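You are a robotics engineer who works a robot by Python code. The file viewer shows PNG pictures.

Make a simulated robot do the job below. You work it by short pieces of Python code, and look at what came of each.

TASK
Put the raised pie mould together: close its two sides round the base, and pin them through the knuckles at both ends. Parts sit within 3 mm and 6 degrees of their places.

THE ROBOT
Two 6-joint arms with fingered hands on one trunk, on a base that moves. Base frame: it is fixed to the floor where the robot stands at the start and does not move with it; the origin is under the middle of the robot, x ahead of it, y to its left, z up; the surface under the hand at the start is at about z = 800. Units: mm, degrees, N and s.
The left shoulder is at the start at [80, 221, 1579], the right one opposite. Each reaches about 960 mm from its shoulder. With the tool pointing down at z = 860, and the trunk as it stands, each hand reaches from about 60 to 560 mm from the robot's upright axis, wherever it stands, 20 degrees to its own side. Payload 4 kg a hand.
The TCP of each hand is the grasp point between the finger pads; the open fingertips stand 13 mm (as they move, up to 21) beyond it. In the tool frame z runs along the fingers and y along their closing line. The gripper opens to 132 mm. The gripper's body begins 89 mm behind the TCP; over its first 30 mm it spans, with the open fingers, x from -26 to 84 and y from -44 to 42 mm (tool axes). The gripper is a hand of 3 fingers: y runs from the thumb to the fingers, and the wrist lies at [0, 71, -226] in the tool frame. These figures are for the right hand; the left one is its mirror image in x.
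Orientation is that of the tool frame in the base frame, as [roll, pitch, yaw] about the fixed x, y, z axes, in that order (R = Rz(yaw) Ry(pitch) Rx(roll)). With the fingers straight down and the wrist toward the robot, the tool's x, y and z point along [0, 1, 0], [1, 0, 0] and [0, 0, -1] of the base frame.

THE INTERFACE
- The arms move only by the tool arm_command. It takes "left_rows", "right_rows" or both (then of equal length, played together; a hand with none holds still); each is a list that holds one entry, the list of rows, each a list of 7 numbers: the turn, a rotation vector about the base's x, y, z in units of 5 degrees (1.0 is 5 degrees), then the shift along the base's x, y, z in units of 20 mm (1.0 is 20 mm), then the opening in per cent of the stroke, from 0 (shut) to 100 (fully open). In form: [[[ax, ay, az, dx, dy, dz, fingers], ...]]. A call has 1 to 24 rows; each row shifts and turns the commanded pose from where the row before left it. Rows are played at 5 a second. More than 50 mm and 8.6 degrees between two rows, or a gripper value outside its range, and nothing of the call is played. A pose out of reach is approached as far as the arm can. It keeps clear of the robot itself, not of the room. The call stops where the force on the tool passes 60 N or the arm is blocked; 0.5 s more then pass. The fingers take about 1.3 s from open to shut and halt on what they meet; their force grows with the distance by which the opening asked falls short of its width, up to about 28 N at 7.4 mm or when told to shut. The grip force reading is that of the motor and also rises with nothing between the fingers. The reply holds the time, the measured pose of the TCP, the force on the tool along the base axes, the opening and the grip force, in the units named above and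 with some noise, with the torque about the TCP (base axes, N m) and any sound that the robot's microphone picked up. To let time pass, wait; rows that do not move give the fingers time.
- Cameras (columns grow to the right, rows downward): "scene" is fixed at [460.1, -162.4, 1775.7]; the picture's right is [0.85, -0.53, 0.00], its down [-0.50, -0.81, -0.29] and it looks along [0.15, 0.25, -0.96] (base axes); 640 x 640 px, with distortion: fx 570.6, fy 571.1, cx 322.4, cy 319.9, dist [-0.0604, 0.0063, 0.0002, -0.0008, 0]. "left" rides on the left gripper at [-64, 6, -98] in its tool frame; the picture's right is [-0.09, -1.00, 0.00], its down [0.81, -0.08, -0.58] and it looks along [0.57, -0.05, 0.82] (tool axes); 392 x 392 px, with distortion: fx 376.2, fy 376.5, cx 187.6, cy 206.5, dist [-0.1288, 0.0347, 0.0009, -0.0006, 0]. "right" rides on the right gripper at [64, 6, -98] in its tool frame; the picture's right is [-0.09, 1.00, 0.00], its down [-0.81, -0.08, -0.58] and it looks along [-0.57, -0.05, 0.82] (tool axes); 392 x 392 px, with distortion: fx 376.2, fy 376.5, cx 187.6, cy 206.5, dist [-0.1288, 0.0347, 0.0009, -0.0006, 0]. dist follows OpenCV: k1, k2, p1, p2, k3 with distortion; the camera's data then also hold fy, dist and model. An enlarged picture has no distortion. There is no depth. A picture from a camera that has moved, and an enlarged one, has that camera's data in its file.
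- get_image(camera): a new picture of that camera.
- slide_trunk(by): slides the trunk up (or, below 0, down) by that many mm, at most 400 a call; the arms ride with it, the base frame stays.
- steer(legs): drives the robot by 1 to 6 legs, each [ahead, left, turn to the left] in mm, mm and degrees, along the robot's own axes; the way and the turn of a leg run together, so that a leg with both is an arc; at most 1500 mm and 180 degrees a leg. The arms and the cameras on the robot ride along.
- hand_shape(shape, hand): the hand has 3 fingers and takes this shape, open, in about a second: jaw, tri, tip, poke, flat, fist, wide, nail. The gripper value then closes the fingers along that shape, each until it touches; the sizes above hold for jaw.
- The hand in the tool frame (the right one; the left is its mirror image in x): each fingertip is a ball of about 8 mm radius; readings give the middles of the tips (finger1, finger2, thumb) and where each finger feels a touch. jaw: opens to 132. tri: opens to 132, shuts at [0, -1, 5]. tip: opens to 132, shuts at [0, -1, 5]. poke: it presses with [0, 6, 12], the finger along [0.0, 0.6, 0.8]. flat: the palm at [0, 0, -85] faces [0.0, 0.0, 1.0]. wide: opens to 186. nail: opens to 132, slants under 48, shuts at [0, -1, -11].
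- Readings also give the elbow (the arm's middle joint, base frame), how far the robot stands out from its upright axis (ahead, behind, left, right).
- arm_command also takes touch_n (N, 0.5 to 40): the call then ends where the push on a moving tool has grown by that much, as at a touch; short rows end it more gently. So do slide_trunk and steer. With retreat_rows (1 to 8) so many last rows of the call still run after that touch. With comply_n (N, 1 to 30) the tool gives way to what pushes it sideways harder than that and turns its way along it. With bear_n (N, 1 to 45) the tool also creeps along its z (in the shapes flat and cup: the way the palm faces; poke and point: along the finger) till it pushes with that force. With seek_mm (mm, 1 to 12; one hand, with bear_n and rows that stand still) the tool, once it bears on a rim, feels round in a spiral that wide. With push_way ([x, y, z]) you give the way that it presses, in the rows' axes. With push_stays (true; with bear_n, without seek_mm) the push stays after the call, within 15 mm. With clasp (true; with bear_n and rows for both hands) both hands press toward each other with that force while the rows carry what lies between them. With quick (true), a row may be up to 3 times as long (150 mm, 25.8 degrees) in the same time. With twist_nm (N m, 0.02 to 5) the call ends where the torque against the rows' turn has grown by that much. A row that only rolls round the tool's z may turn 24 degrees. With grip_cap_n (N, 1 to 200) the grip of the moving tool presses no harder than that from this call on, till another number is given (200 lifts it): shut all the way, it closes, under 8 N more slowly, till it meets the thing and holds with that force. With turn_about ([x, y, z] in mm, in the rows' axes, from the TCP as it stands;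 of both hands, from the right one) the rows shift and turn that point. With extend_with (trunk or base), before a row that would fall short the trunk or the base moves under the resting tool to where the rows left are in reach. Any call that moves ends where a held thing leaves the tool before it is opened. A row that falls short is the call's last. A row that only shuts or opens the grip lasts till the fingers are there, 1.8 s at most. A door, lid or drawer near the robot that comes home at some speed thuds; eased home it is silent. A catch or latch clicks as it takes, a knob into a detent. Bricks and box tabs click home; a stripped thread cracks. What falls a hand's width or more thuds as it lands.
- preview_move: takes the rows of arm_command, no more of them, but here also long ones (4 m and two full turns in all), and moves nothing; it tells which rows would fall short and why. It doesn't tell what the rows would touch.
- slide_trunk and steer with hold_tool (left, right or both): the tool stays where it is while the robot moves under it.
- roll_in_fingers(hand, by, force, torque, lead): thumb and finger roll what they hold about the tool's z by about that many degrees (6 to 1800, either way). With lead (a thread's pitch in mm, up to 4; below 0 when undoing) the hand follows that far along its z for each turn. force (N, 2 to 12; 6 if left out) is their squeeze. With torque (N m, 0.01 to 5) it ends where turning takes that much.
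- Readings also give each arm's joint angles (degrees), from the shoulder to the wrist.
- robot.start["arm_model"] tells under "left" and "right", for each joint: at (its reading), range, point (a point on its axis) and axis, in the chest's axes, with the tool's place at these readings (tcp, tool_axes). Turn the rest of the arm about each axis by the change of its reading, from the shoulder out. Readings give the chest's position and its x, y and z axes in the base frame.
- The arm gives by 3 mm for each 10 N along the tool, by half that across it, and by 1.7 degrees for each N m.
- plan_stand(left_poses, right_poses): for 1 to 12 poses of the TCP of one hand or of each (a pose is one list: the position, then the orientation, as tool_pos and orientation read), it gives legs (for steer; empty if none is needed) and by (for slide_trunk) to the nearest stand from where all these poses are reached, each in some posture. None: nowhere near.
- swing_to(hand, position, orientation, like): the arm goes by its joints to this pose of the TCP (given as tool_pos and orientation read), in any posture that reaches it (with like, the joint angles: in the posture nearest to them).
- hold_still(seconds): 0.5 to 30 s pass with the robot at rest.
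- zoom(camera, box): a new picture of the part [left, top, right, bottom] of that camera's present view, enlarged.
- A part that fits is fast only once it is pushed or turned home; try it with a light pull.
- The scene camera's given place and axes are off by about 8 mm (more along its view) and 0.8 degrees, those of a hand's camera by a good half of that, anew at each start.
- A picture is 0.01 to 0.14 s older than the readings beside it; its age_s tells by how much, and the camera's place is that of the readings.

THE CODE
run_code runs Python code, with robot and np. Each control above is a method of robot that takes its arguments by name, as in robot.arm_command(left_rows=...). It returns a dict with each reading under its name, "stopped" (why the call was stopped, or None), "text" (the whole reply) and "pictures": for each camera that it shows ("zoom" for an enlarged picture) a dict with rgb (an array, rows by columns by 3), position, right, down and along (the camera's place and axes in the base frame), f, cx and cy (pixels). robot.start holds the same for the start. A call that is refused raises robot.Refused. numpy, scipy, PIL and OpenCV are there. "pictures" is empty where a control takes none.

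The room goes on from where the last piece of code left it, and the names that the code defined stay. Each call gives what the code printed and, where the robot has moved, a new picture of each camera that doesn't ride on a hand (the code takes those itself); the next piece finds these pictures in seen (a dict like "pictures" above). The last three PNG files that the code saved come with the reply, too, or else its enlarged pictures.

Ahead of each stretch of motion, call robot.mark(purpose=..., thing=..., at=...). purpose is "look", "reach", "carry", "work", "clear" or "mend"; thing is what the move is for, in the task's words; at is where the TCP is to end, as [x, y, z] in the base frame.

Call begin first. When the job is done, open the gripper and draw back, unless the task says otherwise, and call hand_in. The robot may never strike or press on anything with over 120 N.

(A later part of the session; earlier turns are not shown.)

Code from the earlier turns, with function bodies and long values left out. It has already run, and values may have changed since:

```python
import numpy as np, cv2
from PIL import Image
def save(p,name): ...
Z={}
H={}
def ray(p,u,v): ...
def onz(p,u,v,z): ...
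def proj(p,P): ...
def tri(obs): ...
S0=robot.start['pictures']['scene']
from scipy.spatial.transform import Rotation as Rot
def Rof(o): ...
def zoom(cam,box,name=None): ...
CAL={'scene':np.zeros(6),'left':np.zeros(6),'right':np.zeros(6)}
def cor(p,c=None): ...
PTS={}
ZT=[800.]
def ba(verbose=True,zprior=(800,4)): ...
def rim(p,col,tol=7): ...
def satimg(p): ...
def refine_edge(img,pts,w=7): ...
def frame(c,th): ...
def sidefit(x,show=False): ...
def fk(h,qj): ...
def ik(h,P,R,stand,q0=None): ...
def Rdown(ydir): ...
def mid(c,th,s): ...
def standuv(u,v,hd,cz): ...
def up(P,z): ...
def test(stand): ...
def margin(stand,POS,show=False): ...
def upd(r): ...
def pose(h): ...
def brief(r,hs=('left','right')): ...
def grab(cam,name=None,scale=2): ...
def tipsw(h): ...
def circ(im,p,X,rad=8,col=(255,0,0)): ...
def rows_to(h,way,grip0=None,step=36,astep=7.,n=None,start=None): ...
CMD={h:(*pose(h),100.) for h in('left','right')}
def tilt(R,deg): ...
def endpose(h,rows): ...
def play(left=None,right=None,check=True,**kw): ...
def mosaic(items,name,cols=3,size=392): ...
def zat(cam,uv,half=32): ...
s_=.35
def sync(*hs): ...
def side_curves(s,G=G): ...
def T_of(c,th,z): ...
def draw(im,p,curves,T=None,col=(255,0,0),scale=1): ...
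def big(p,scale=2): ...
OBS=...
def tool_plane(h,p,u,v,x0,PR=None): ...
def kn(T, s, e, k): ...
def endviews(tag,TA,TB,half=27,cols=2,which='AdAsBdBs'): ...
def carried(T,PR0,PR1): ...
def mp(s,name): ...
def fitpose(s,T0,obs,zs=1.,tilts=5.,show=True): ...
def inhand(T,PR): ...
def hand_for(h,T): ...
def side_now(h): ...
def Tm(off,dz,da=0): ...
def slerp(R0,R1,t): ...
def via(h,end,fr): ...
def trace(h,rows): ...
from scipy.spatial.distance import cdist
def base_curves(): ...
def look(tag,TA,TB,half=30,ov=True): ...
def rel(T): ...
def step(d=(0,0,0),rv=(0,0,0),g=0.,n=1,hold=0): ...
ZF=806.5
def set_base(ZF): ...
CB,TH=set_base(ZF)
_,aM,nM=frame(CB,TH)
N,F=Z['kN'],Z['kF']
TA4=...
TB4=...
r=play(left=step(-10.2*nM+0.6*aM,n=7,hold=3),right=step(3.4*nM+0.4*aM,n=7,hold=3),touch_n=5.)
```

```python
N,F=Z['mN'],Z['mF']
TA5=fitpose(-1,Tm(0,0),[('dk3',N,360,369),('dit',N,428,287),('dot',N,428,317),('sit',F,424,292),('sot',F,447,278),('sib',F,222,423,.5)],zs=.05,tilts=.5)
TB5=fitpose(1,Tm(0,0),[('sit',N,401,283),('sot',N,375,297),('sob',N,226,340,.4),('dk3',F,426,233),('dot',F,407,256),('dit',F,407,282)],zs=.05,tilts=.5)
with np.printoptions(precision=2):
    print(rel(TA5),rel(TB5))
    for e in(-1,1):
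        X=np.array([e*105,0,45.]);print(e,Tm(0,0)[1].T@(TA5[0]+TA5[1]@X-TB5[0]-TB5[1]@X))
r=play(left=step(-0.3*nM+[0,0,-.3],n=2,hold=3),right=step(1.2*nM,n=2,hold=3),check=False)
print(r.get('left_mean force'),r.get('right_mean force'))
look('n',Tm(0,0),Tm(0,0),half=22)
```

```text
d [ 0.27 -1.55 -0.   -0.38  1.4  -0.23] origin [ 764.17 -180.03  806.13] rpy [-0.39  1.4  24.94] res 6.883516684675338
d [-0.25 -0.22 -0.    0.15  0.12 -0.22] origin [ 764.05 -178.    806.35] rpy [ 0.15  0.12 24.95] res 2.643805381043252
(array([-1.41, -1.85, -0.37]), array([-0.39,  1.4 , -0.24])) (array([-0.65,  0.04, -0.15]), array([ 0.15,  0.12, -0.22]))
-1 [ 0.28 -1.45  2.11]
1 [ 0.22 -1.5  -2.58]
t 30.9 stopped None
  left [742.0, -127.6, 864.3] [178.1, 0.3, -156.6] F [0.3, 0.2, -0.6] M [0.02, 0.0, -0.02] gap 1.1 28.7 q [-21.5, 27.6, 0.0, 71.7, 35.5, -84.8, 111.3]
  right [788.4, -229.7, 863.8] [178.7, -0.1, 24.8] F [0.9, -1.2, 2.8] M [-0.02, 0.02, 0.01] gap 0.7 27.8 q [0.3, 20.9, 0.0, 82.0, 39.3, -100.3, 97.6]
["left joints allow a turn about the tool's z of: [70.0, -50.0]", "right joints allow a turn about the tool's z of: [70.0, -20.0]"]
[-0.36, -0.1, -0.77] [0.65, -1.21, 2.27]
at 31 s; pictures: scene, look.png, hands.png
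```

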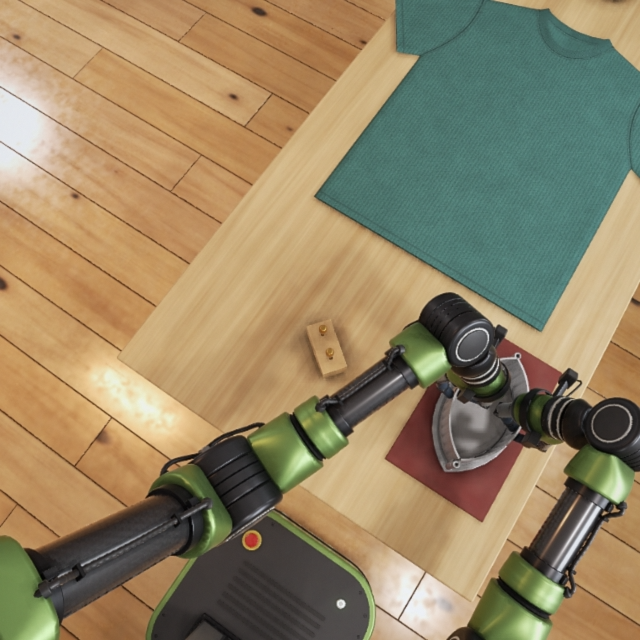

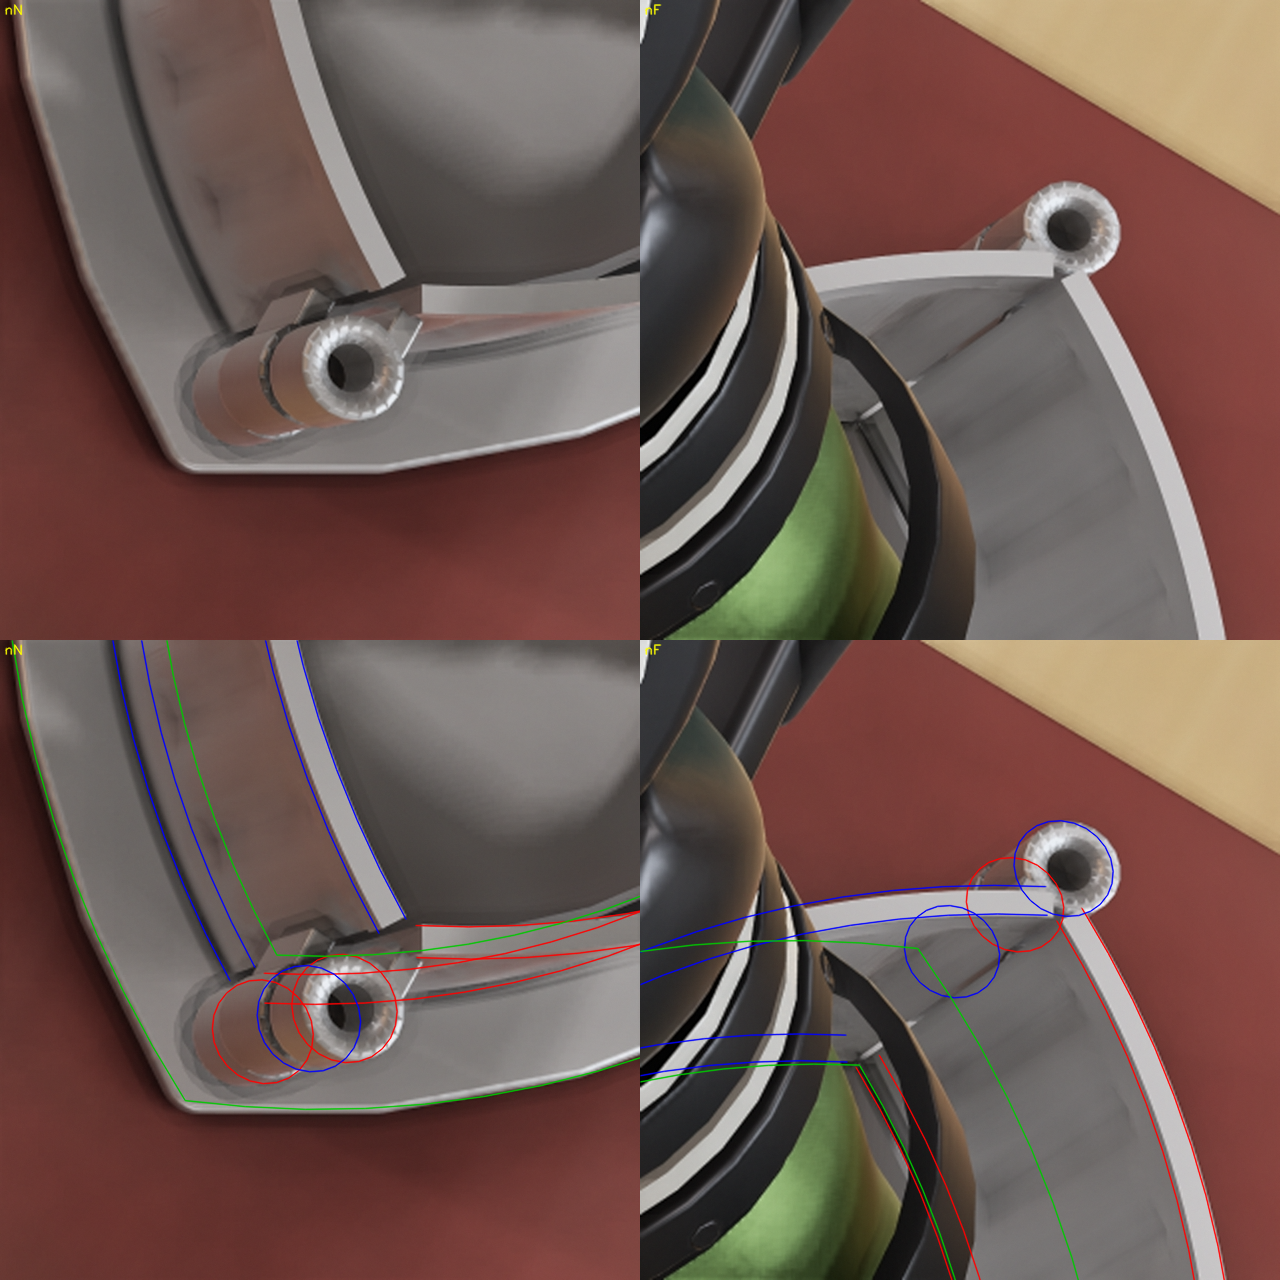

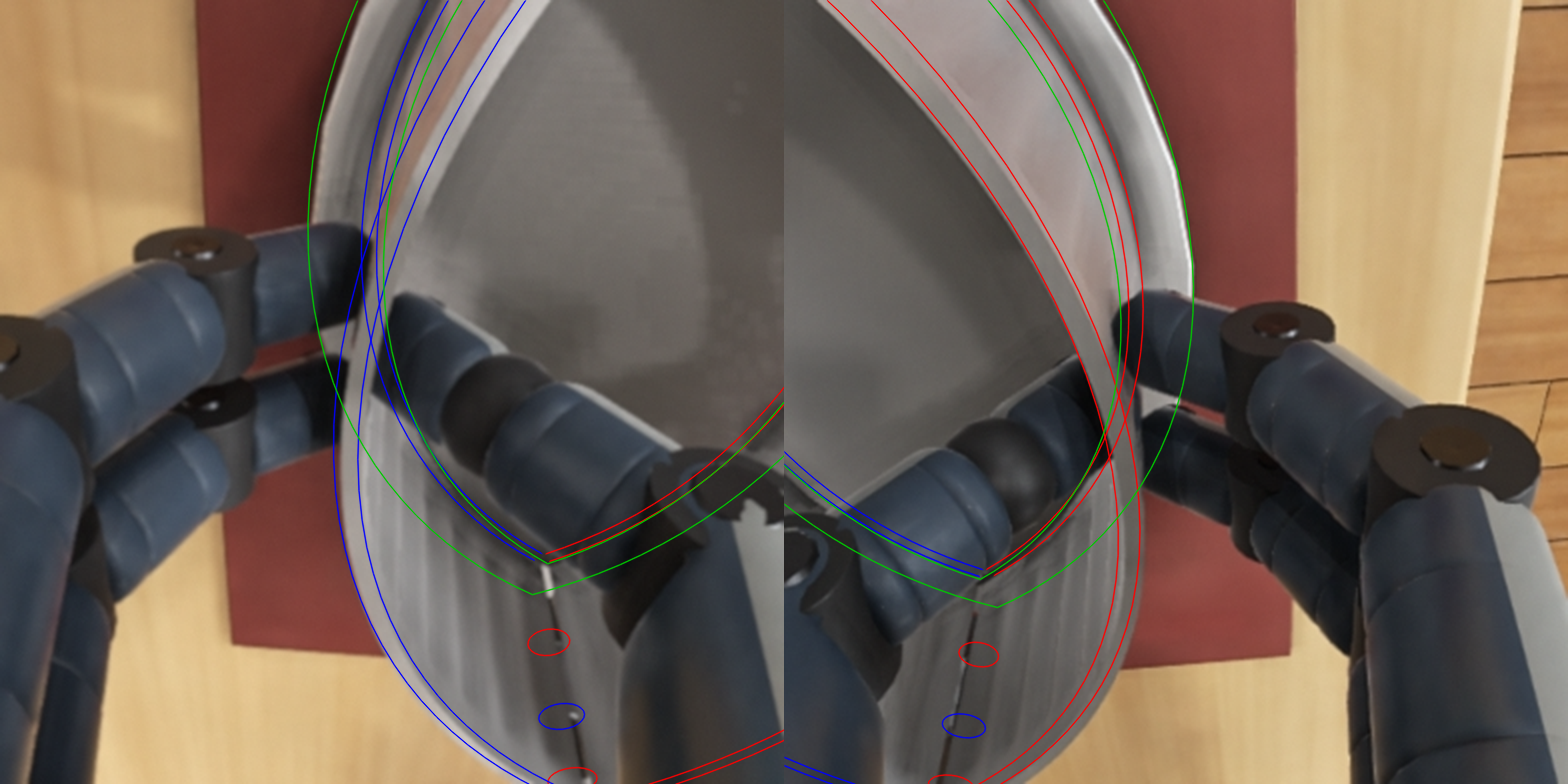

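```python
S2=(180.9,-335.5,24.9,1389.)
kN=CB-105*aM;kF=CB+105*aM
for h,P,yd in [('left',[602,55,870],115),('left',[602,55,950],115),('left',[602,55,950],140),('left',[602,55,950],165),('left',up(kF,880),115),('left',up(kF,960),115),('left',up(kN,880),115),('left',up(kN,960),115),
               ('right',[602,55,870],-50),('right',[602,55,950],-50),('right',up(kF,880),-65),('right',up(kF,960),-65),('right',up(kN,880),-65),('right',up(kN,960),-65)]:
    qj,e=ik(h,P,Rdown(yd),S2,[0,30,70,35,-95,110])
    _,_,pts=fk(h,qj);Rb=Rot.from_euler('z',S2[2],degrees=True).as_matrix();W=[Rb@(p+[6.7,0,0])+[S2[0],S2[1],S2[3]] for p in pts]
    cam=cor(S0)['position'];tgt=np.array(P,float)-[0,0,75];line=cam+np.linspace(0,.85,100)[:,None]*(tgt-cam)
    seg=lambda a,b:a+np.linspace(0,1,30)[:,None]*(b-a)
    print(h,np.array(P),yd,qj,round(e,1),'sight: upper %.0f fore %.0f hand %.0f'%(cdist(line,seg(W[1],W[2])).min(),cdist(line,seg(W[2],W[4])).min(),cdist(line,seg(W[4],np.array(P)+[0,0,100])).min()))
q=cor(Z['r3pin'])
print(PTS['h1'],PTS['p1'],PTS['h2'],onz(cor(Z['pins']),357,369,PTS['p1'][2]))
d=(PTS['p1']-[0,0,9]-q['position'])@q['along'];print('head dia',160*d/q['f'],'shaft',37*((PTS['h1']+[0,0,12]-q['position'])@q['along'])/q['f'],'hole',52*((PTS['h1']-q['position'])@q['along'])/q['f'])
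im=np.ascontiguousarray(np.array(Image.fromarray(Z['r3pin']['rgb']).resize((784,784),Image.LANCZOS)))
ax=(PTS['p1']-PTS['h1']);ax/=np.linalg.norm(ax);w=np.linspace(0,2*np.pi,40)
draw(im,Z['r3pin'],[PTS['p1']-ax*dz+np.c_[r_*np.cos(w),r_*np.sin(w),0*w] for dz,r_ in((0,4.7),(10,8),(20,5),(30,2))],scale=2)
Image.fromarray(im).save('o.png')
```

```text
left [602  55 870] 115 [   3.3   13.8   92.5   41.5 -104.6   98.4] 0.0 sight: upper 292 fore 105 hand 44
left [602  55 950] 115 [   3.3   17.2  101.5   44.5 -113.7  107.4] 0.0 sight: upper 282 fore 106 hand 48
left [602  55 950] 140 [   2.6   13.   107.5   37.1 -100.5  126.2] 0.0 sight: upper 307 fore 103 hand 48
left [602  55 950] 165 [  0.2   9.6 112.2  24.5 -89.4 146.9] 0.0 sight: upper 327 fore 88 hand 48
left [ 859.7 -133.1  880. ] 115 [-22.2  60.9  12.1  42.1 -62.2  95.6] 4.3 sight: upper 172 fore 68 hand 67
left [ 859.7 -133.1  960. ] 115 [-22.2  53.8  40.   37.4 -79.1 109.9] 0.0 sight: upper 221 fore 68 hand 72
left [ 669.6 -222.4  880. ] 115 [-31.8  16.5  90.4  33.4 -84.3 125.4] 0.0 sight: upper 319 fore 49 hand 36
left [ 669.6 -222.4  960. ] 115 [-31.8  20.1  99.1  33.3 -94.6 132.1] 0.0 sight: upper 309 fore 48 hand 40
right [602  55 870] -50 [-34.3  33.9  61.6  37.9 -82.2 108.4] 0.0 sight: upper 288 fore 71 hand 44
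right [602  55 950] -50 [-34.3  35.3  72.5  37.5 -92.  116. ] 0.0 sight: upper 292 fore 71 hand 48
right [ 859.7 -133.1  880. ] -65 [ -4.4  41.8  49.1  39.9 -88.1  94.1] 0.0 sight: upper 253 fore 124 hand 67
right [ 859.7 -133.1  960. ] -65 [ -4.4  42.3  61.7  40.4 -98.1 102.4] 0.0 sight: upper 263 fore 124 hand 72
right [ 669.6 -222.4  880. ] -65 [  -6.5    6.2  104.2   40.7 -101.6  108.2] 0.0 sight: upper 325 fore 117 hand 39
right [ 669.6 -222.4  960. ] -65 [  -6.5   10.5  112.9   43.3 -111.3  117.3] 0.0 sight: upper 304 fore 119 hand 42
[607.7  76.3 835. ] [607.4  73.9 882.2] [597.8  33.4 835. ] [595.9  34.5 882.2]
head dia 16.72640685751695 shaft 4.3929004810073655 hole 6.519780730870207
at 31 s; pictures: o.png
```

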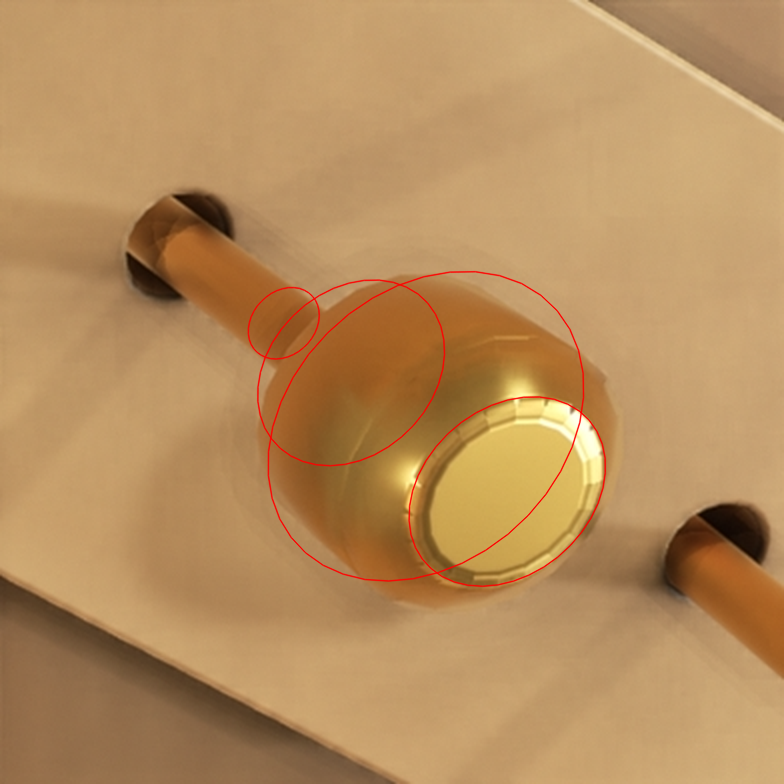

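```python
robot.mark(purpose='clear',thing='the two sides of the mould',at=[float(v) for v in pose('right')[0]+[0,0,50]])
rl=step(g=9.5,n=1,hold=1)+step((0,0,8),g=9.5,n=1)+step(np.array([0,0,24.]),g=9.5,n=2)+step(np.array([0,0,18.])+4*nM,g=9.5,n=1)
rr=step(g=9.5,n=1,hold=1)+step((0,0,8),g=9.5,n=1)+step(np.array([0,0,24.]),g=9.5,n=2)+step(np.array([0,0,18.]),g=9.5,n=1)
r=play(left=rl,right=rr)
look('p',Tm(0,0),Tm(0,0),half=22)
```

```text
t 35.1 stopped None
  left [739.5, -124.1, 912.9] [178.1, 0.3, -156.6] F [0.4, 0.3, -1.0] M [-0.03, -0.03, -0.01] gap 13.5 0.1 q [-21.1, 28.1, 0.0, 79.0, 35.5, -91.5, 115.6]
  right [786.3, -229.0, 913.5] [178.8, -0.1, 24.8] F [0.2, -0.4, 0.3] M [0.01, 0.0, 0.03] gap 12.6 0.0 q [0.1, 22.2, 0.0, 88.5, 40.6, -106.2, 102.9]
["left joints allow a turn about the tool's z of: [40.0, -50.0]", "right joints allow a turn about the tool's z of: [70.0, -10.0]"]
at 35 s; pictures: scene, look.png, hands.png
```

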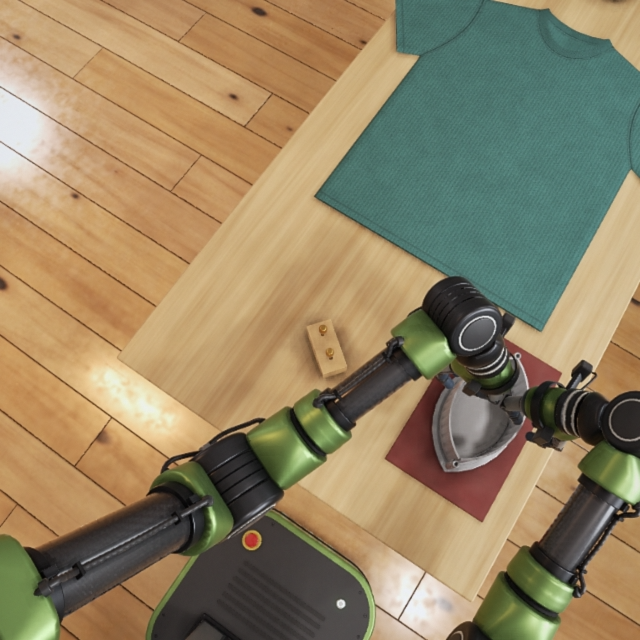

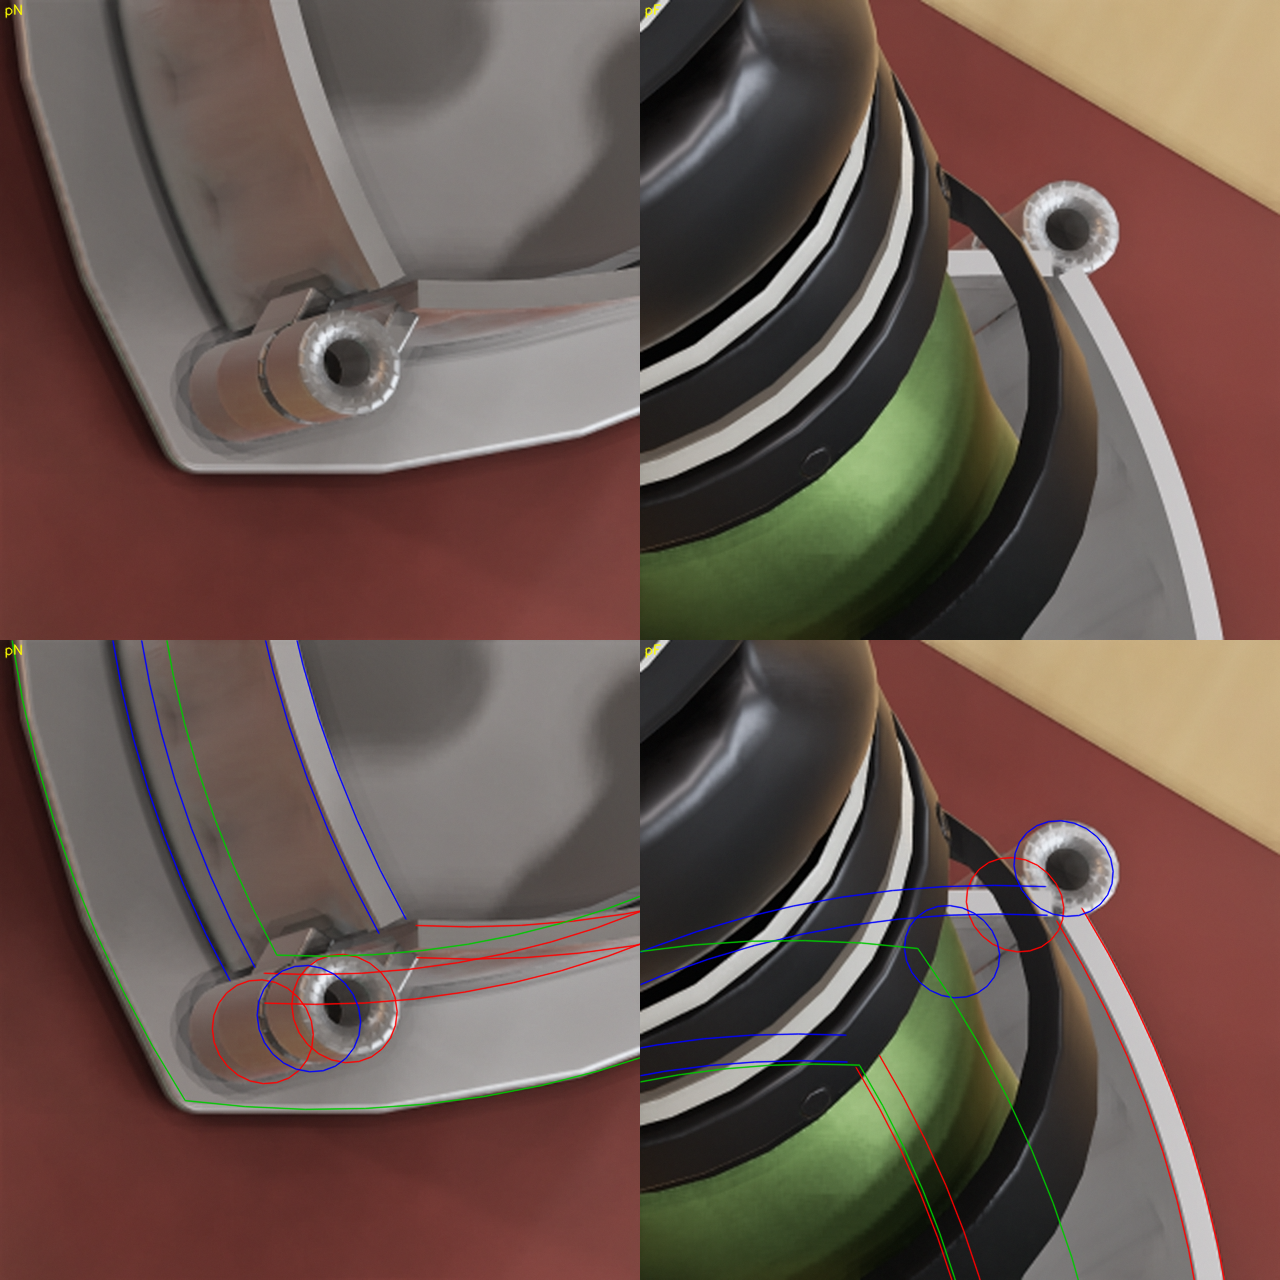

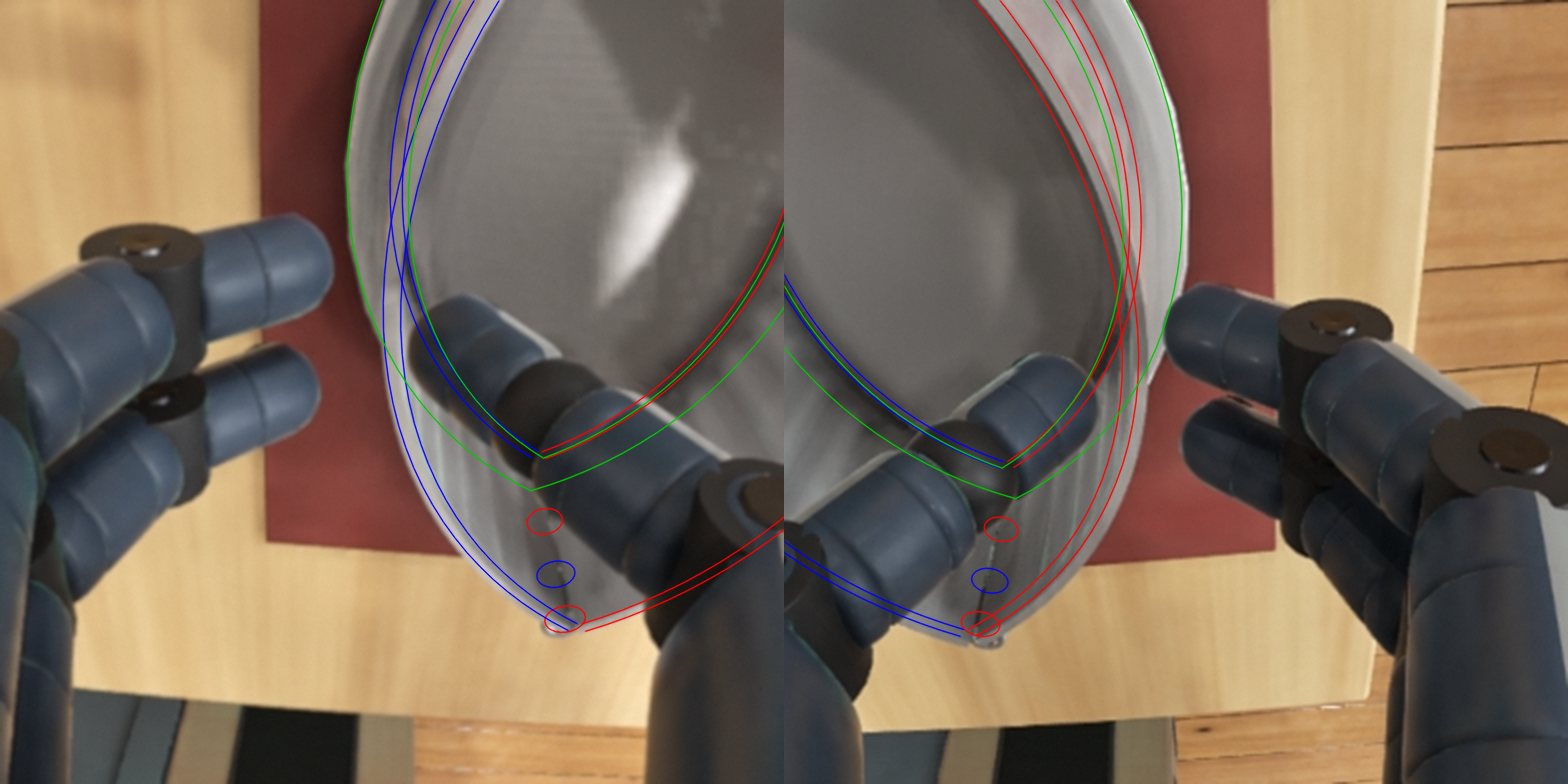

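```python
Z['pN']['keep']=True
sync()
P2=np.array([596.,34.5,882.2]);Rp=Rdown(-50)
rl=rows_to('left',[([738,-20,945],Rdown(115),15),([735,260,965],Rdown(118),30)],n=14)
rr=rows_to('right',[([765,-198,930],Rdown(-63),15),([640,-25,945],Rdown(-54),45),(up(P2,930),Rp,70)],n=14)
robot.mark(purpose='reach',thing='pin',at=[596.,34.5,877.])
r=play(left=rl,right=rr)
if r is not None and not r['stopped']:
    r=upd(robot.hand_shape(shape='tri',hand='right'));brief(r,['right']);print(r['right_fingertips'])
    CMD['right']=(*CMD['right'][:2],100.)
    H['l7']=grab('left');H['r7']=grab('right')
    Image.fromarray(np.hstack([big(H['l7']),big(H['r7'])])).save('hands.png')
    it=[]
    for k,cam,X,hf in [('r7p2','right',P2-[0,0,22],50),('r7p1','right',PTS['p1']-[0,0,22],50),('l7p2','left',P2-[0,0,22],45)]:
        Z[k]=zat(cam,proj(cor(H[cam[0]+'7']),X)[0],hf);it.append((k,Z[k]['rgb']))
    mosaic(it,'m1')
```

```text
t 39.4 stopped None
  left [736.5, 260.1, 960.8] [-179.8, -0.1, -152.3] F [0.4, -0.1, 0.4] M [0.03, 0.02, 0.0] gap 39.3 0.0 q [13.4, 59.0, 0.0, 30.7, 39.6, -96.3, 81.9]
  right [595.1, 35.2, 931.1] [179.8, 0.0, 40.0] F [0.3, -0.1, -0.6] M [0.01, -0.03, 0.0] gap 92.6 0.1 q [-34.2, 30.9, 0.0, 77.3, 37.3, -92.3, 115.7]
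["left joints allow a turn about the tool's z of: [0.0, -80.0]", "right joints allow a turn about the tool's z of: [50.0, -40.0]"]
t 40.3 stopped None
  right [595.1, 35.3, 931.1] [179.8, 0.0, 40.0] F [-0.1, -0.2, 0.0] M [0.05, -0.01, 0.01] gap 131.6 0.0 q [-34.2, 30.9, 0.0, 77.3, 37.3, -92.3, 115.7]
[[12.3, 72.4, 5.5], [-11.8, 74.5, 5.3], [0.1, -75.1, 3.7]]
at 40 s; pictures: scene, hands.png, m1.png
```

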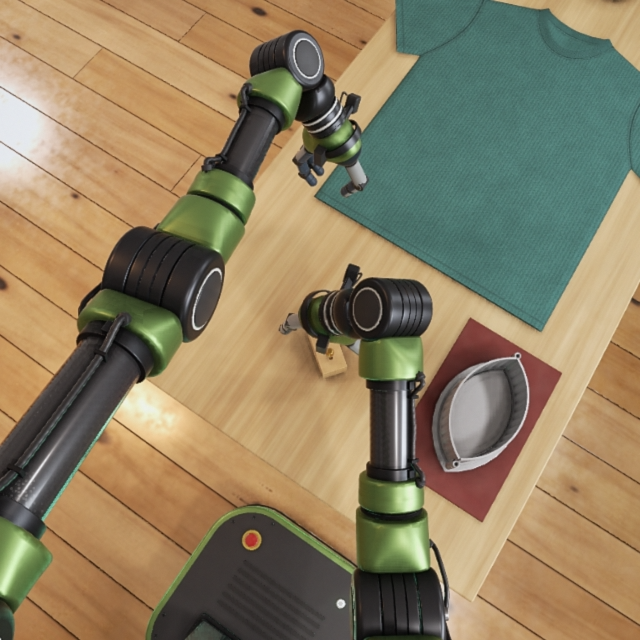

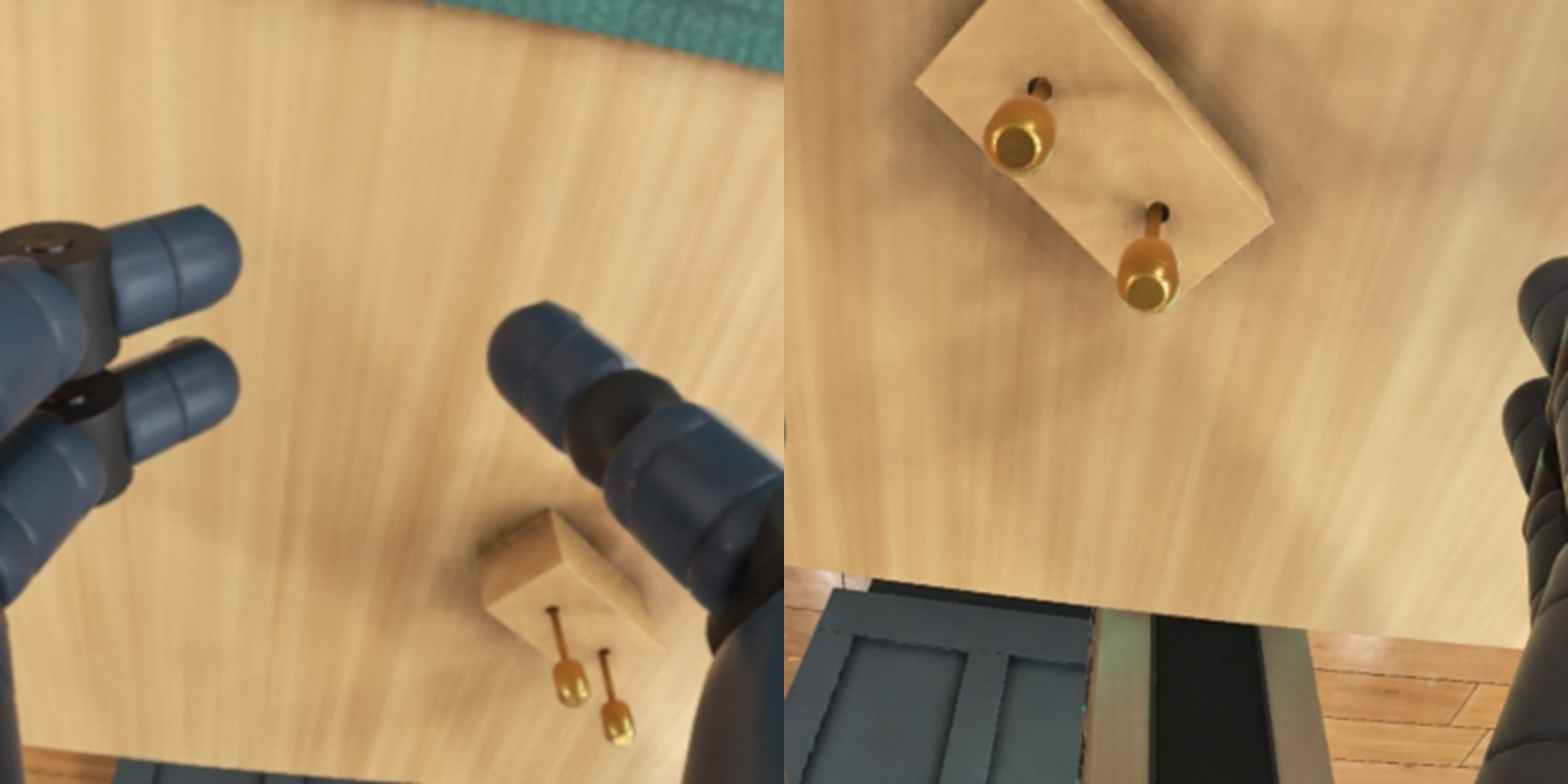

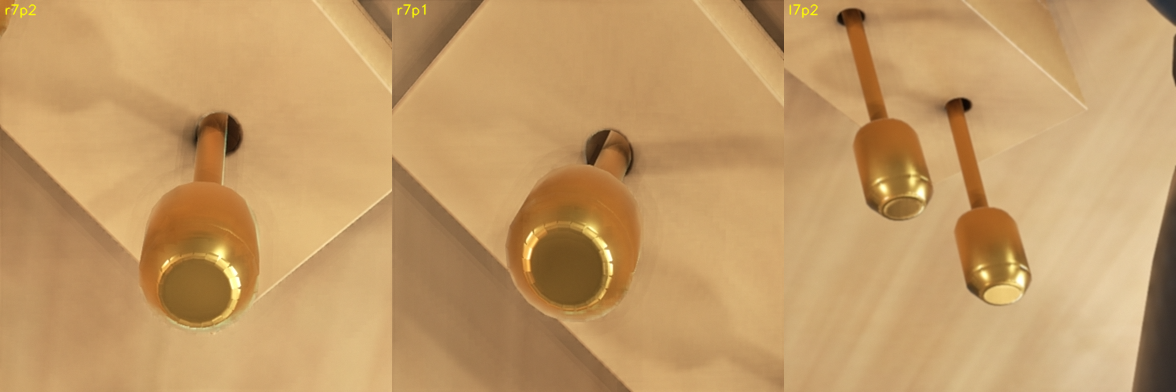

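```python
OBS+=[('p2',Z['r7p2'],197,291,s_),('p2',Z['pins'],357,369,s_),('p2',Z['l7p2'],218,294,.6),('h2',Z['r7p2'],218,134,s_),('h2',Z['l7p2'],174,105,.6),
('p1',Z['r7p1'],176,266,s_),('h1',Z['r7p1'],217,154,s_),('p1',Z['l7p2'],118,207,.6),('h1',Z['l7p2'],67,17,.6)]
CAL0={k:v.copy() for k,v in CAL.items()}
ba(False)
with np.printoptions(precision=2):
    print(CAL,ZT)
    for n in('p1','h1','p2','h2'):print(n,PTS[n],[ (o[1]['cam'][0],((proj(cor(o[1]),PTS[n])[0]-o[2:4])*np.linalg.norm(PTS[n]-o[1]['position'])/o[1]['f'])) for o in OBS if o[0]==n])
print('from right cam',onz(cor(Z['r7p2']),197,291,PTS['p2'][2]))
def pin_curves(L=77):
    w=np.linspace(0,2*np.pi,30)
    return [np.c_[r_*np.cos(w),r_*np.sin(w),-dz+0*w] for dz,r_ in((0,4.4),(3,7),(16,7),(19,4.4),(L,1.))]+[np.array([[0,0,0],[0,0,-L]],float)]
def Tpin(top,other):
    z=top-other;z/=np.linalg.norm(z);x=np.cross([0,1,0],z);x/=np.linalg.norm(x);return top,np.c_[x,np.cross(z,x),z]
it=[]
for k in('r7p2','l7p2'):
    im=big(Z[k]);draw(im,Z[k],pin_curves(47),Tpin(PTS['p2'],PTS['h2']),scale=2);it.append((k,im))
mosaic(it,'m1',2)
Z['qN']=zat('scene',proj(cor(S0),up(kN,850))[0],20);Z['qF']=zat('scene',proj(cor(S0),up(kF,860))[0],20)
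mosaic([('qN',Z['qN']['rgb']),('qF',Z['qF']['rgb'])],'m2',2)
```

```text
{'scene': array([-4.25, -3.71, -7.91,  0.96,  0.26, -0.25]), 'left': array([ 2.14,  5.91,  0.94, -0.03, -0.11, -0.41]), 'right': array([ 6.84, -2.68, -8.3 ,  0.01, -0.33, -0.34])} [np.float64(801.4387084332161)]
p1 [607.31  73.41 882.7 ] [('r', array([0.24, 0.48])), ('s', array([0.01, 0.2 ])), ('r', array([-0.32, -0.47])), ('l', array([ 0.52, -0.52]))]
h1 [607.83  75.9  835.77] [('r', array([0.3 , 0.31])), ('s', array([-0.09, -0.01])), ('r', array([-0.14, -0.23])), ('l', array([ 0.12, -0.59]))]
p2 [595.55  33.91 883.53] [('r', array([-0.35, -0.35])), ('s', array([-0.13,  0.31])), ('l', array([0.97, 0.37]))]
h2 [597.73  32.96 835.73] [('r', array([0.36, 0.36])), ('s', array([-0.13,  0.2 ])), ('r', array([-0.38, -0.51])), ('l', array([ 0.42, -0.41]))]
from right cam [595.4  33.4 883.5]
at 40 s; pictures: m1.png, m2.png
```

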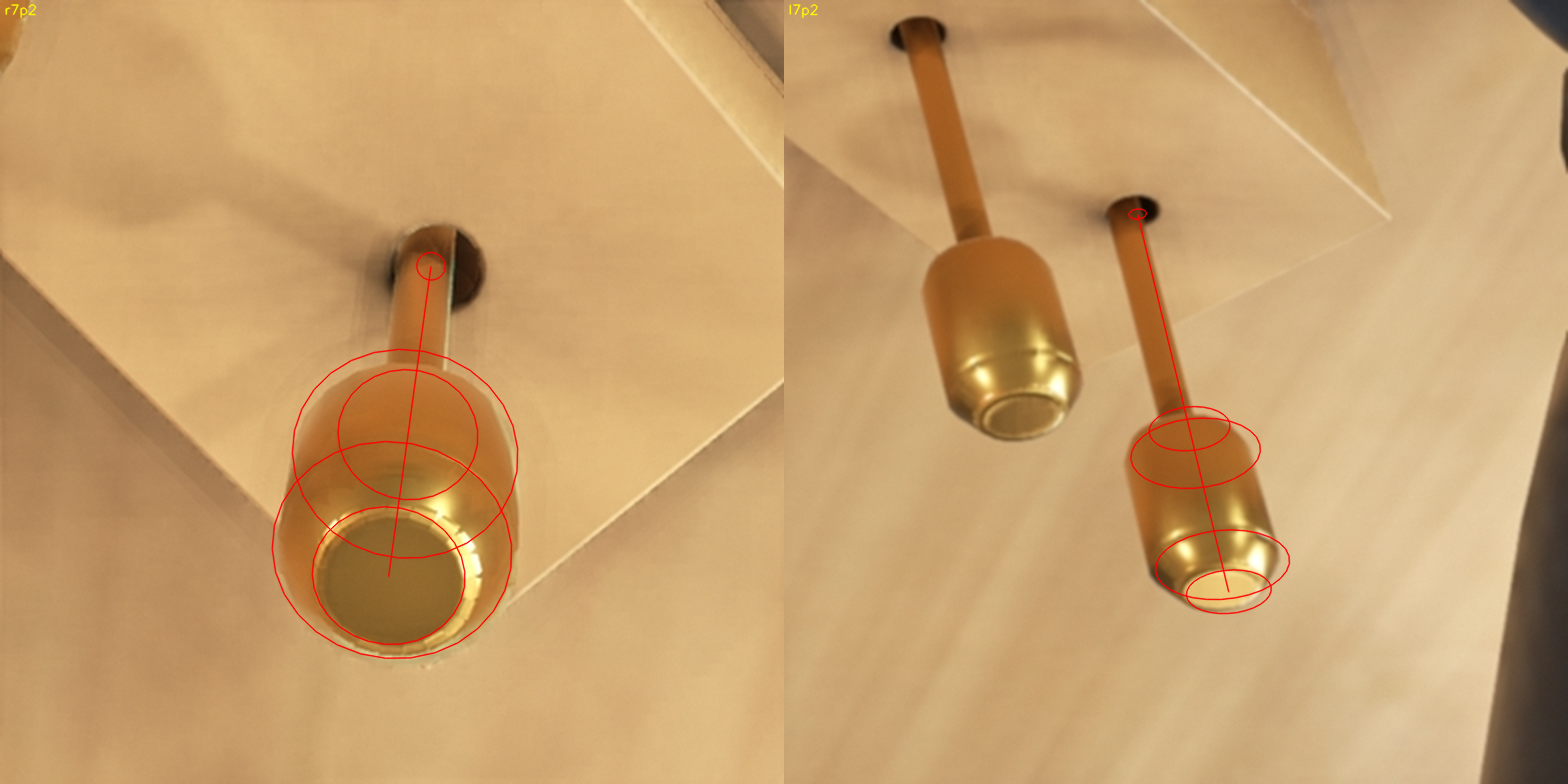

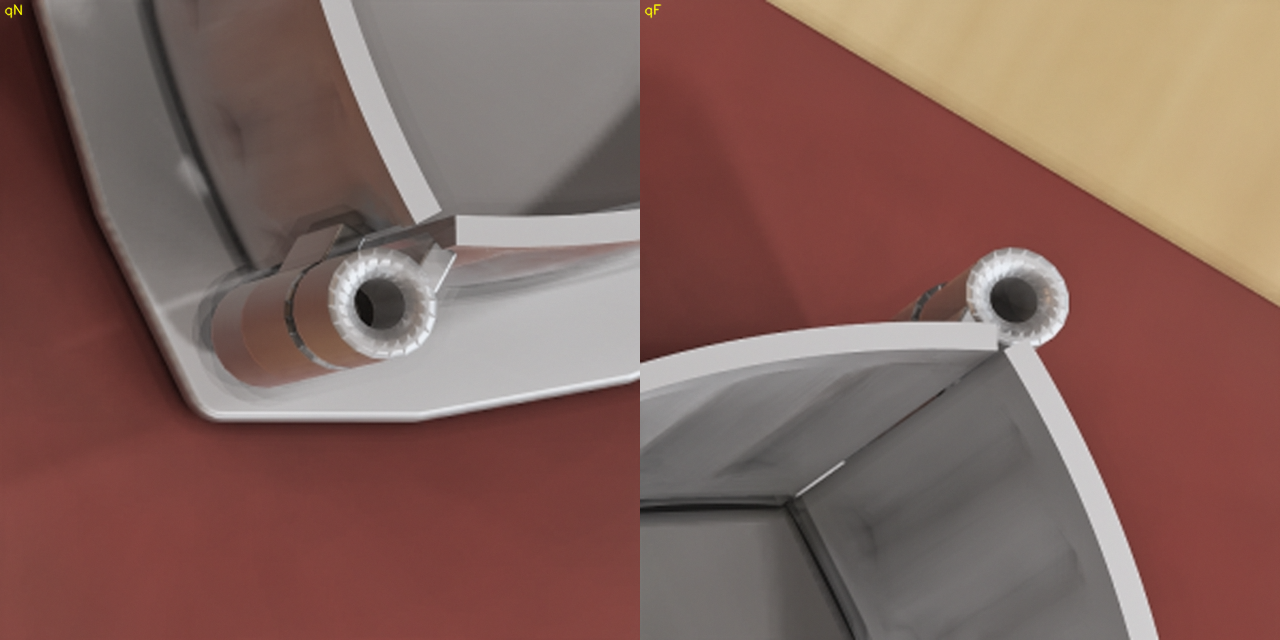

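```python
sync('right')
hd=np.array([595.7,33.6,874.7]);tg=hd-Rp@np.array([0,0.5,4.0])
rr=rows_to('right',[(tg+[0,0,22],Rp,32),(tg,Rp,21)],n=7)
r=play(right=rr);print(r['right_fingertips'])
def pinview(tag,X,hr=70,hl=45,T=None,L=77,scene=None):
    H[tag+'r']=grab('right');H[tag+'l']=grab('left');it=[]
    for cam,hf in(('right',hr),('left',hl)):
        if hf is None: continue
        k=tag+cam[0];Z[k]=zat(cam,proj(cor(H[k]),X)[0],hf);im=big(Z[k])
        if T is not None: draw(im,Z[k],pin_curves(L),T,scale=2)
        it.append((k,im))
    mosaic(it,'m1',len(it))
pinview('s',hd-[0,0,10])
print(pose('right')[1].T@(hd-pose('right')[0]),pose('right')[1].T@(onz(cor(H['sr']),0,0,880)-pose('right')[0]))
```

```text
t 42.2 stopped None
  right [597.8, 33.6, 878.3] [179.8, 0.1, 40.0] F [0.3, -0.5, -1.2] M [-0.03, 0.01, 0.0] gap 32.1 7.2 q [-33.8, 29.5, 0.0, 70.7, 37.5, -86.2, 110.6]
["right joints allow a turn about the tool's z of: [50.0, -60.0]"]
[[11.1, 21.2, 4.4], [-12.1, 21.1, 3.7], [0.0, -20.5, 1.8]]
[-1.6 -1.4  3.6] [ 66.7 -34.1  -1.9]
at 42 s; pictures: scene, m1.png
```

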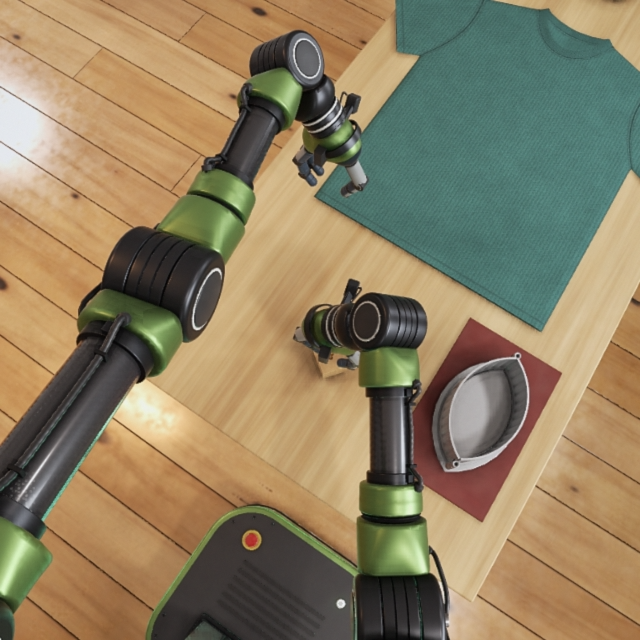

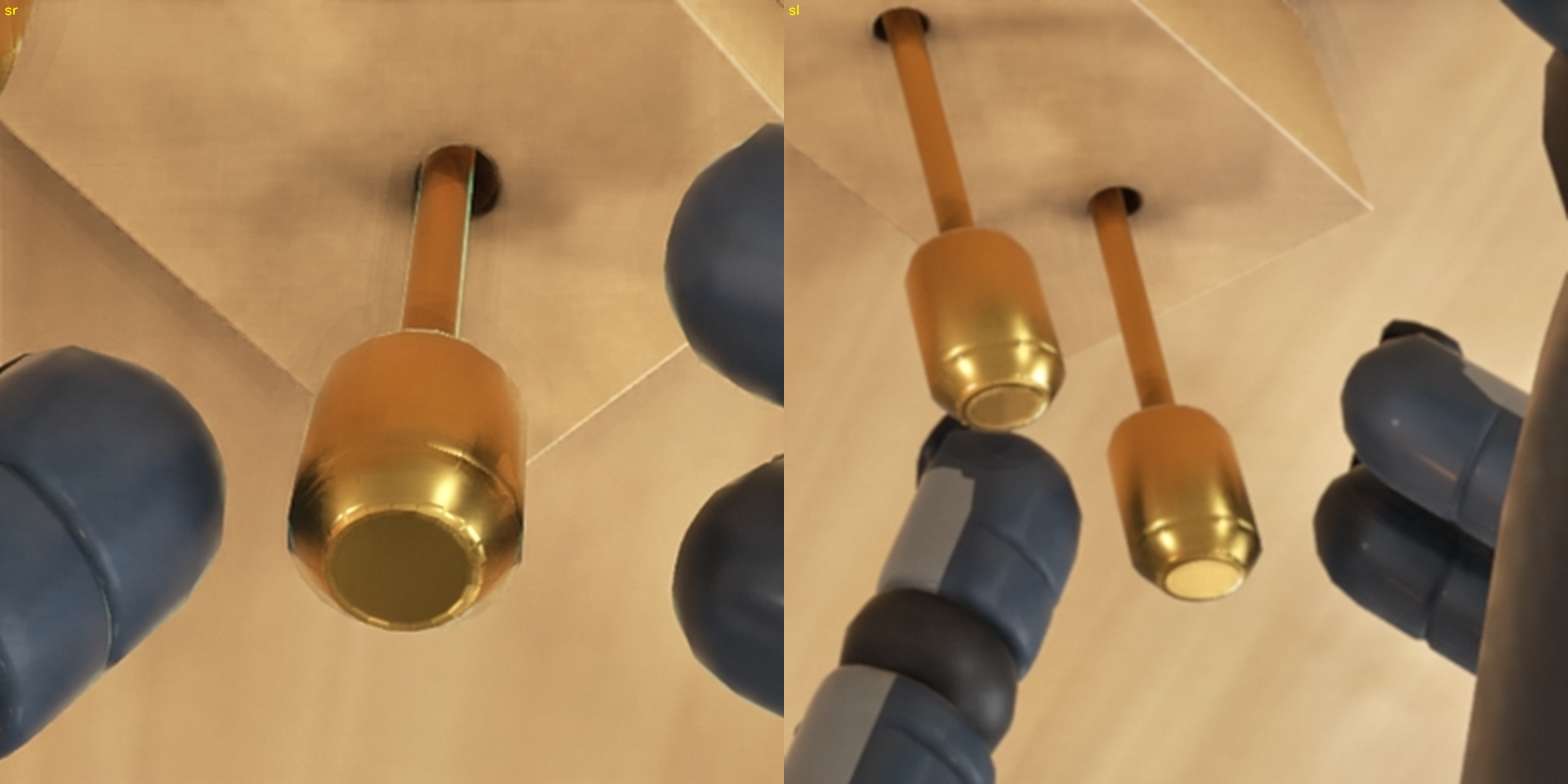

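```python
P,R=pose('right');top=onz(cor(Z['sr']),405/2-.25,568/2-.25,883.2);e=R.T@(top-P);print(top,e)
d=R@np.array([e[0]+.1,e[1]-0.6,0]);d[2]=0;print(d)
r=play(right=step(d,g=18,n=1,hold=0)+step(g=0,n=1,hold=1),check=False,grip_cap_n=12.)
print(r['right_fingertips'],r.get('right_touch'))
pinview('t',hd-[0,0,10])
```

```text
[596.5  32.6 883.2] [-1.6 -0.1 -4.9]
[-1.6 -0.5  0. ]
t 44.0 stopped None
  right [597.4, 32.4, 874.9] [179.8, 0.0, 40.0] F [0.0, -0.2, 0.4] M [-0.02, 0.01, 0.02] gap 5.3 8.5 q [-34.0, 29.3, 0.0, 70.9, 37.4, -86.1, 110.7]
["right joints allow a turn about the tool's z of: [50.0, -60.0]"]
[[11.5, 9.3, 4.9], [-11.2, 10.2, 5.6], [-0.3, -8.9, 3.3]] [[6.5, 6.9, 5.4], [-7.1, 6.5, 3.7], [0.3, -2.8, 4.1]]
at 44 s; pictures: scene, m1.png
```

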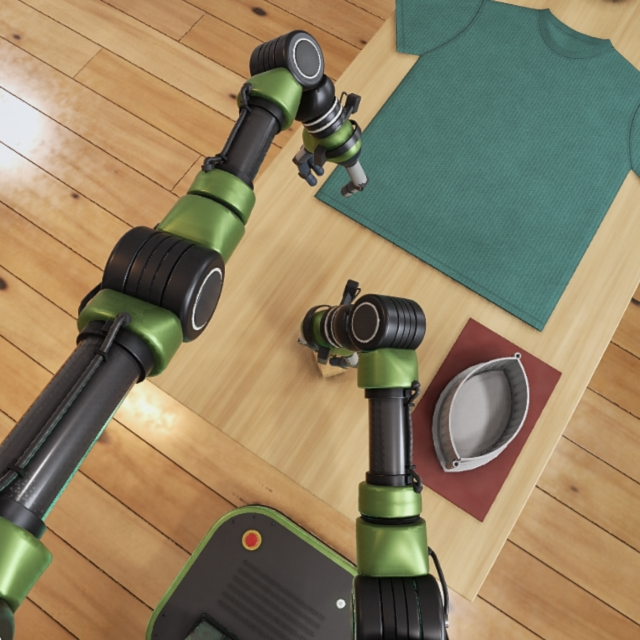

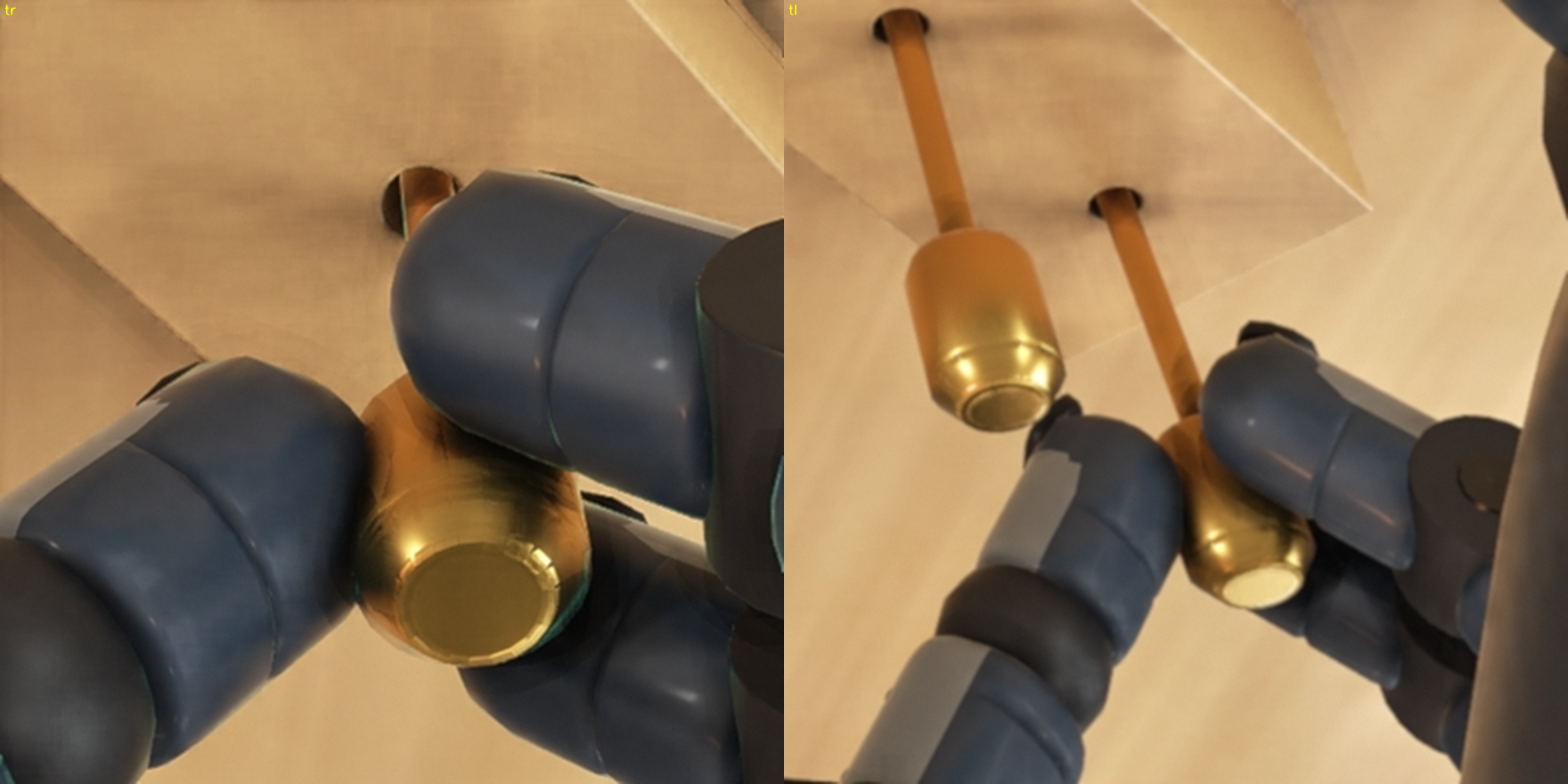

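```python
robot.mark(purpose='carry',thing='pin',at=[float(kF[0]),float(kF[1]),895.])
r=play(right=step((0,0,8),n=1)+step((0,0,44),n=3),check=False)
print(r['right_fingertips'],r.get('right_touch'))
P,R=pose('right')
pinview('u',P+R@np.array([0,3,38]),hr=70,hl=60)
Z['us']=zat('scene',proj(cor(S0),P+R@np.array([0,3,60]))[0],25);save(Z['us'],'m2.png')
```

```text
t 45.4 stopped None
  right [597.2, 31.6, 928.2] [179.9, 0.0, 40.0] F [0.0, 0.6, -0.2] M [-0.02, -0.01, 0.03] gap 5.6 10.9 q [-33.9, 30.3, 0.0, 78.0, 37.4, -92.5, 115.5]
["right joints allow a turn about the tool's z of: [50.0, -40.0]"]
[[11.5, 9.3, 4.9], [-12.2, 10.2, 3.8], [-0.3, -8.9, 3.3]] [[5.9, 6.2, 4.6], [-6.1, 6.7, 4.1], [-0.8, -1.5, 4.4]]
at 45 s; pictures: scene, m1.png, m2.png
```

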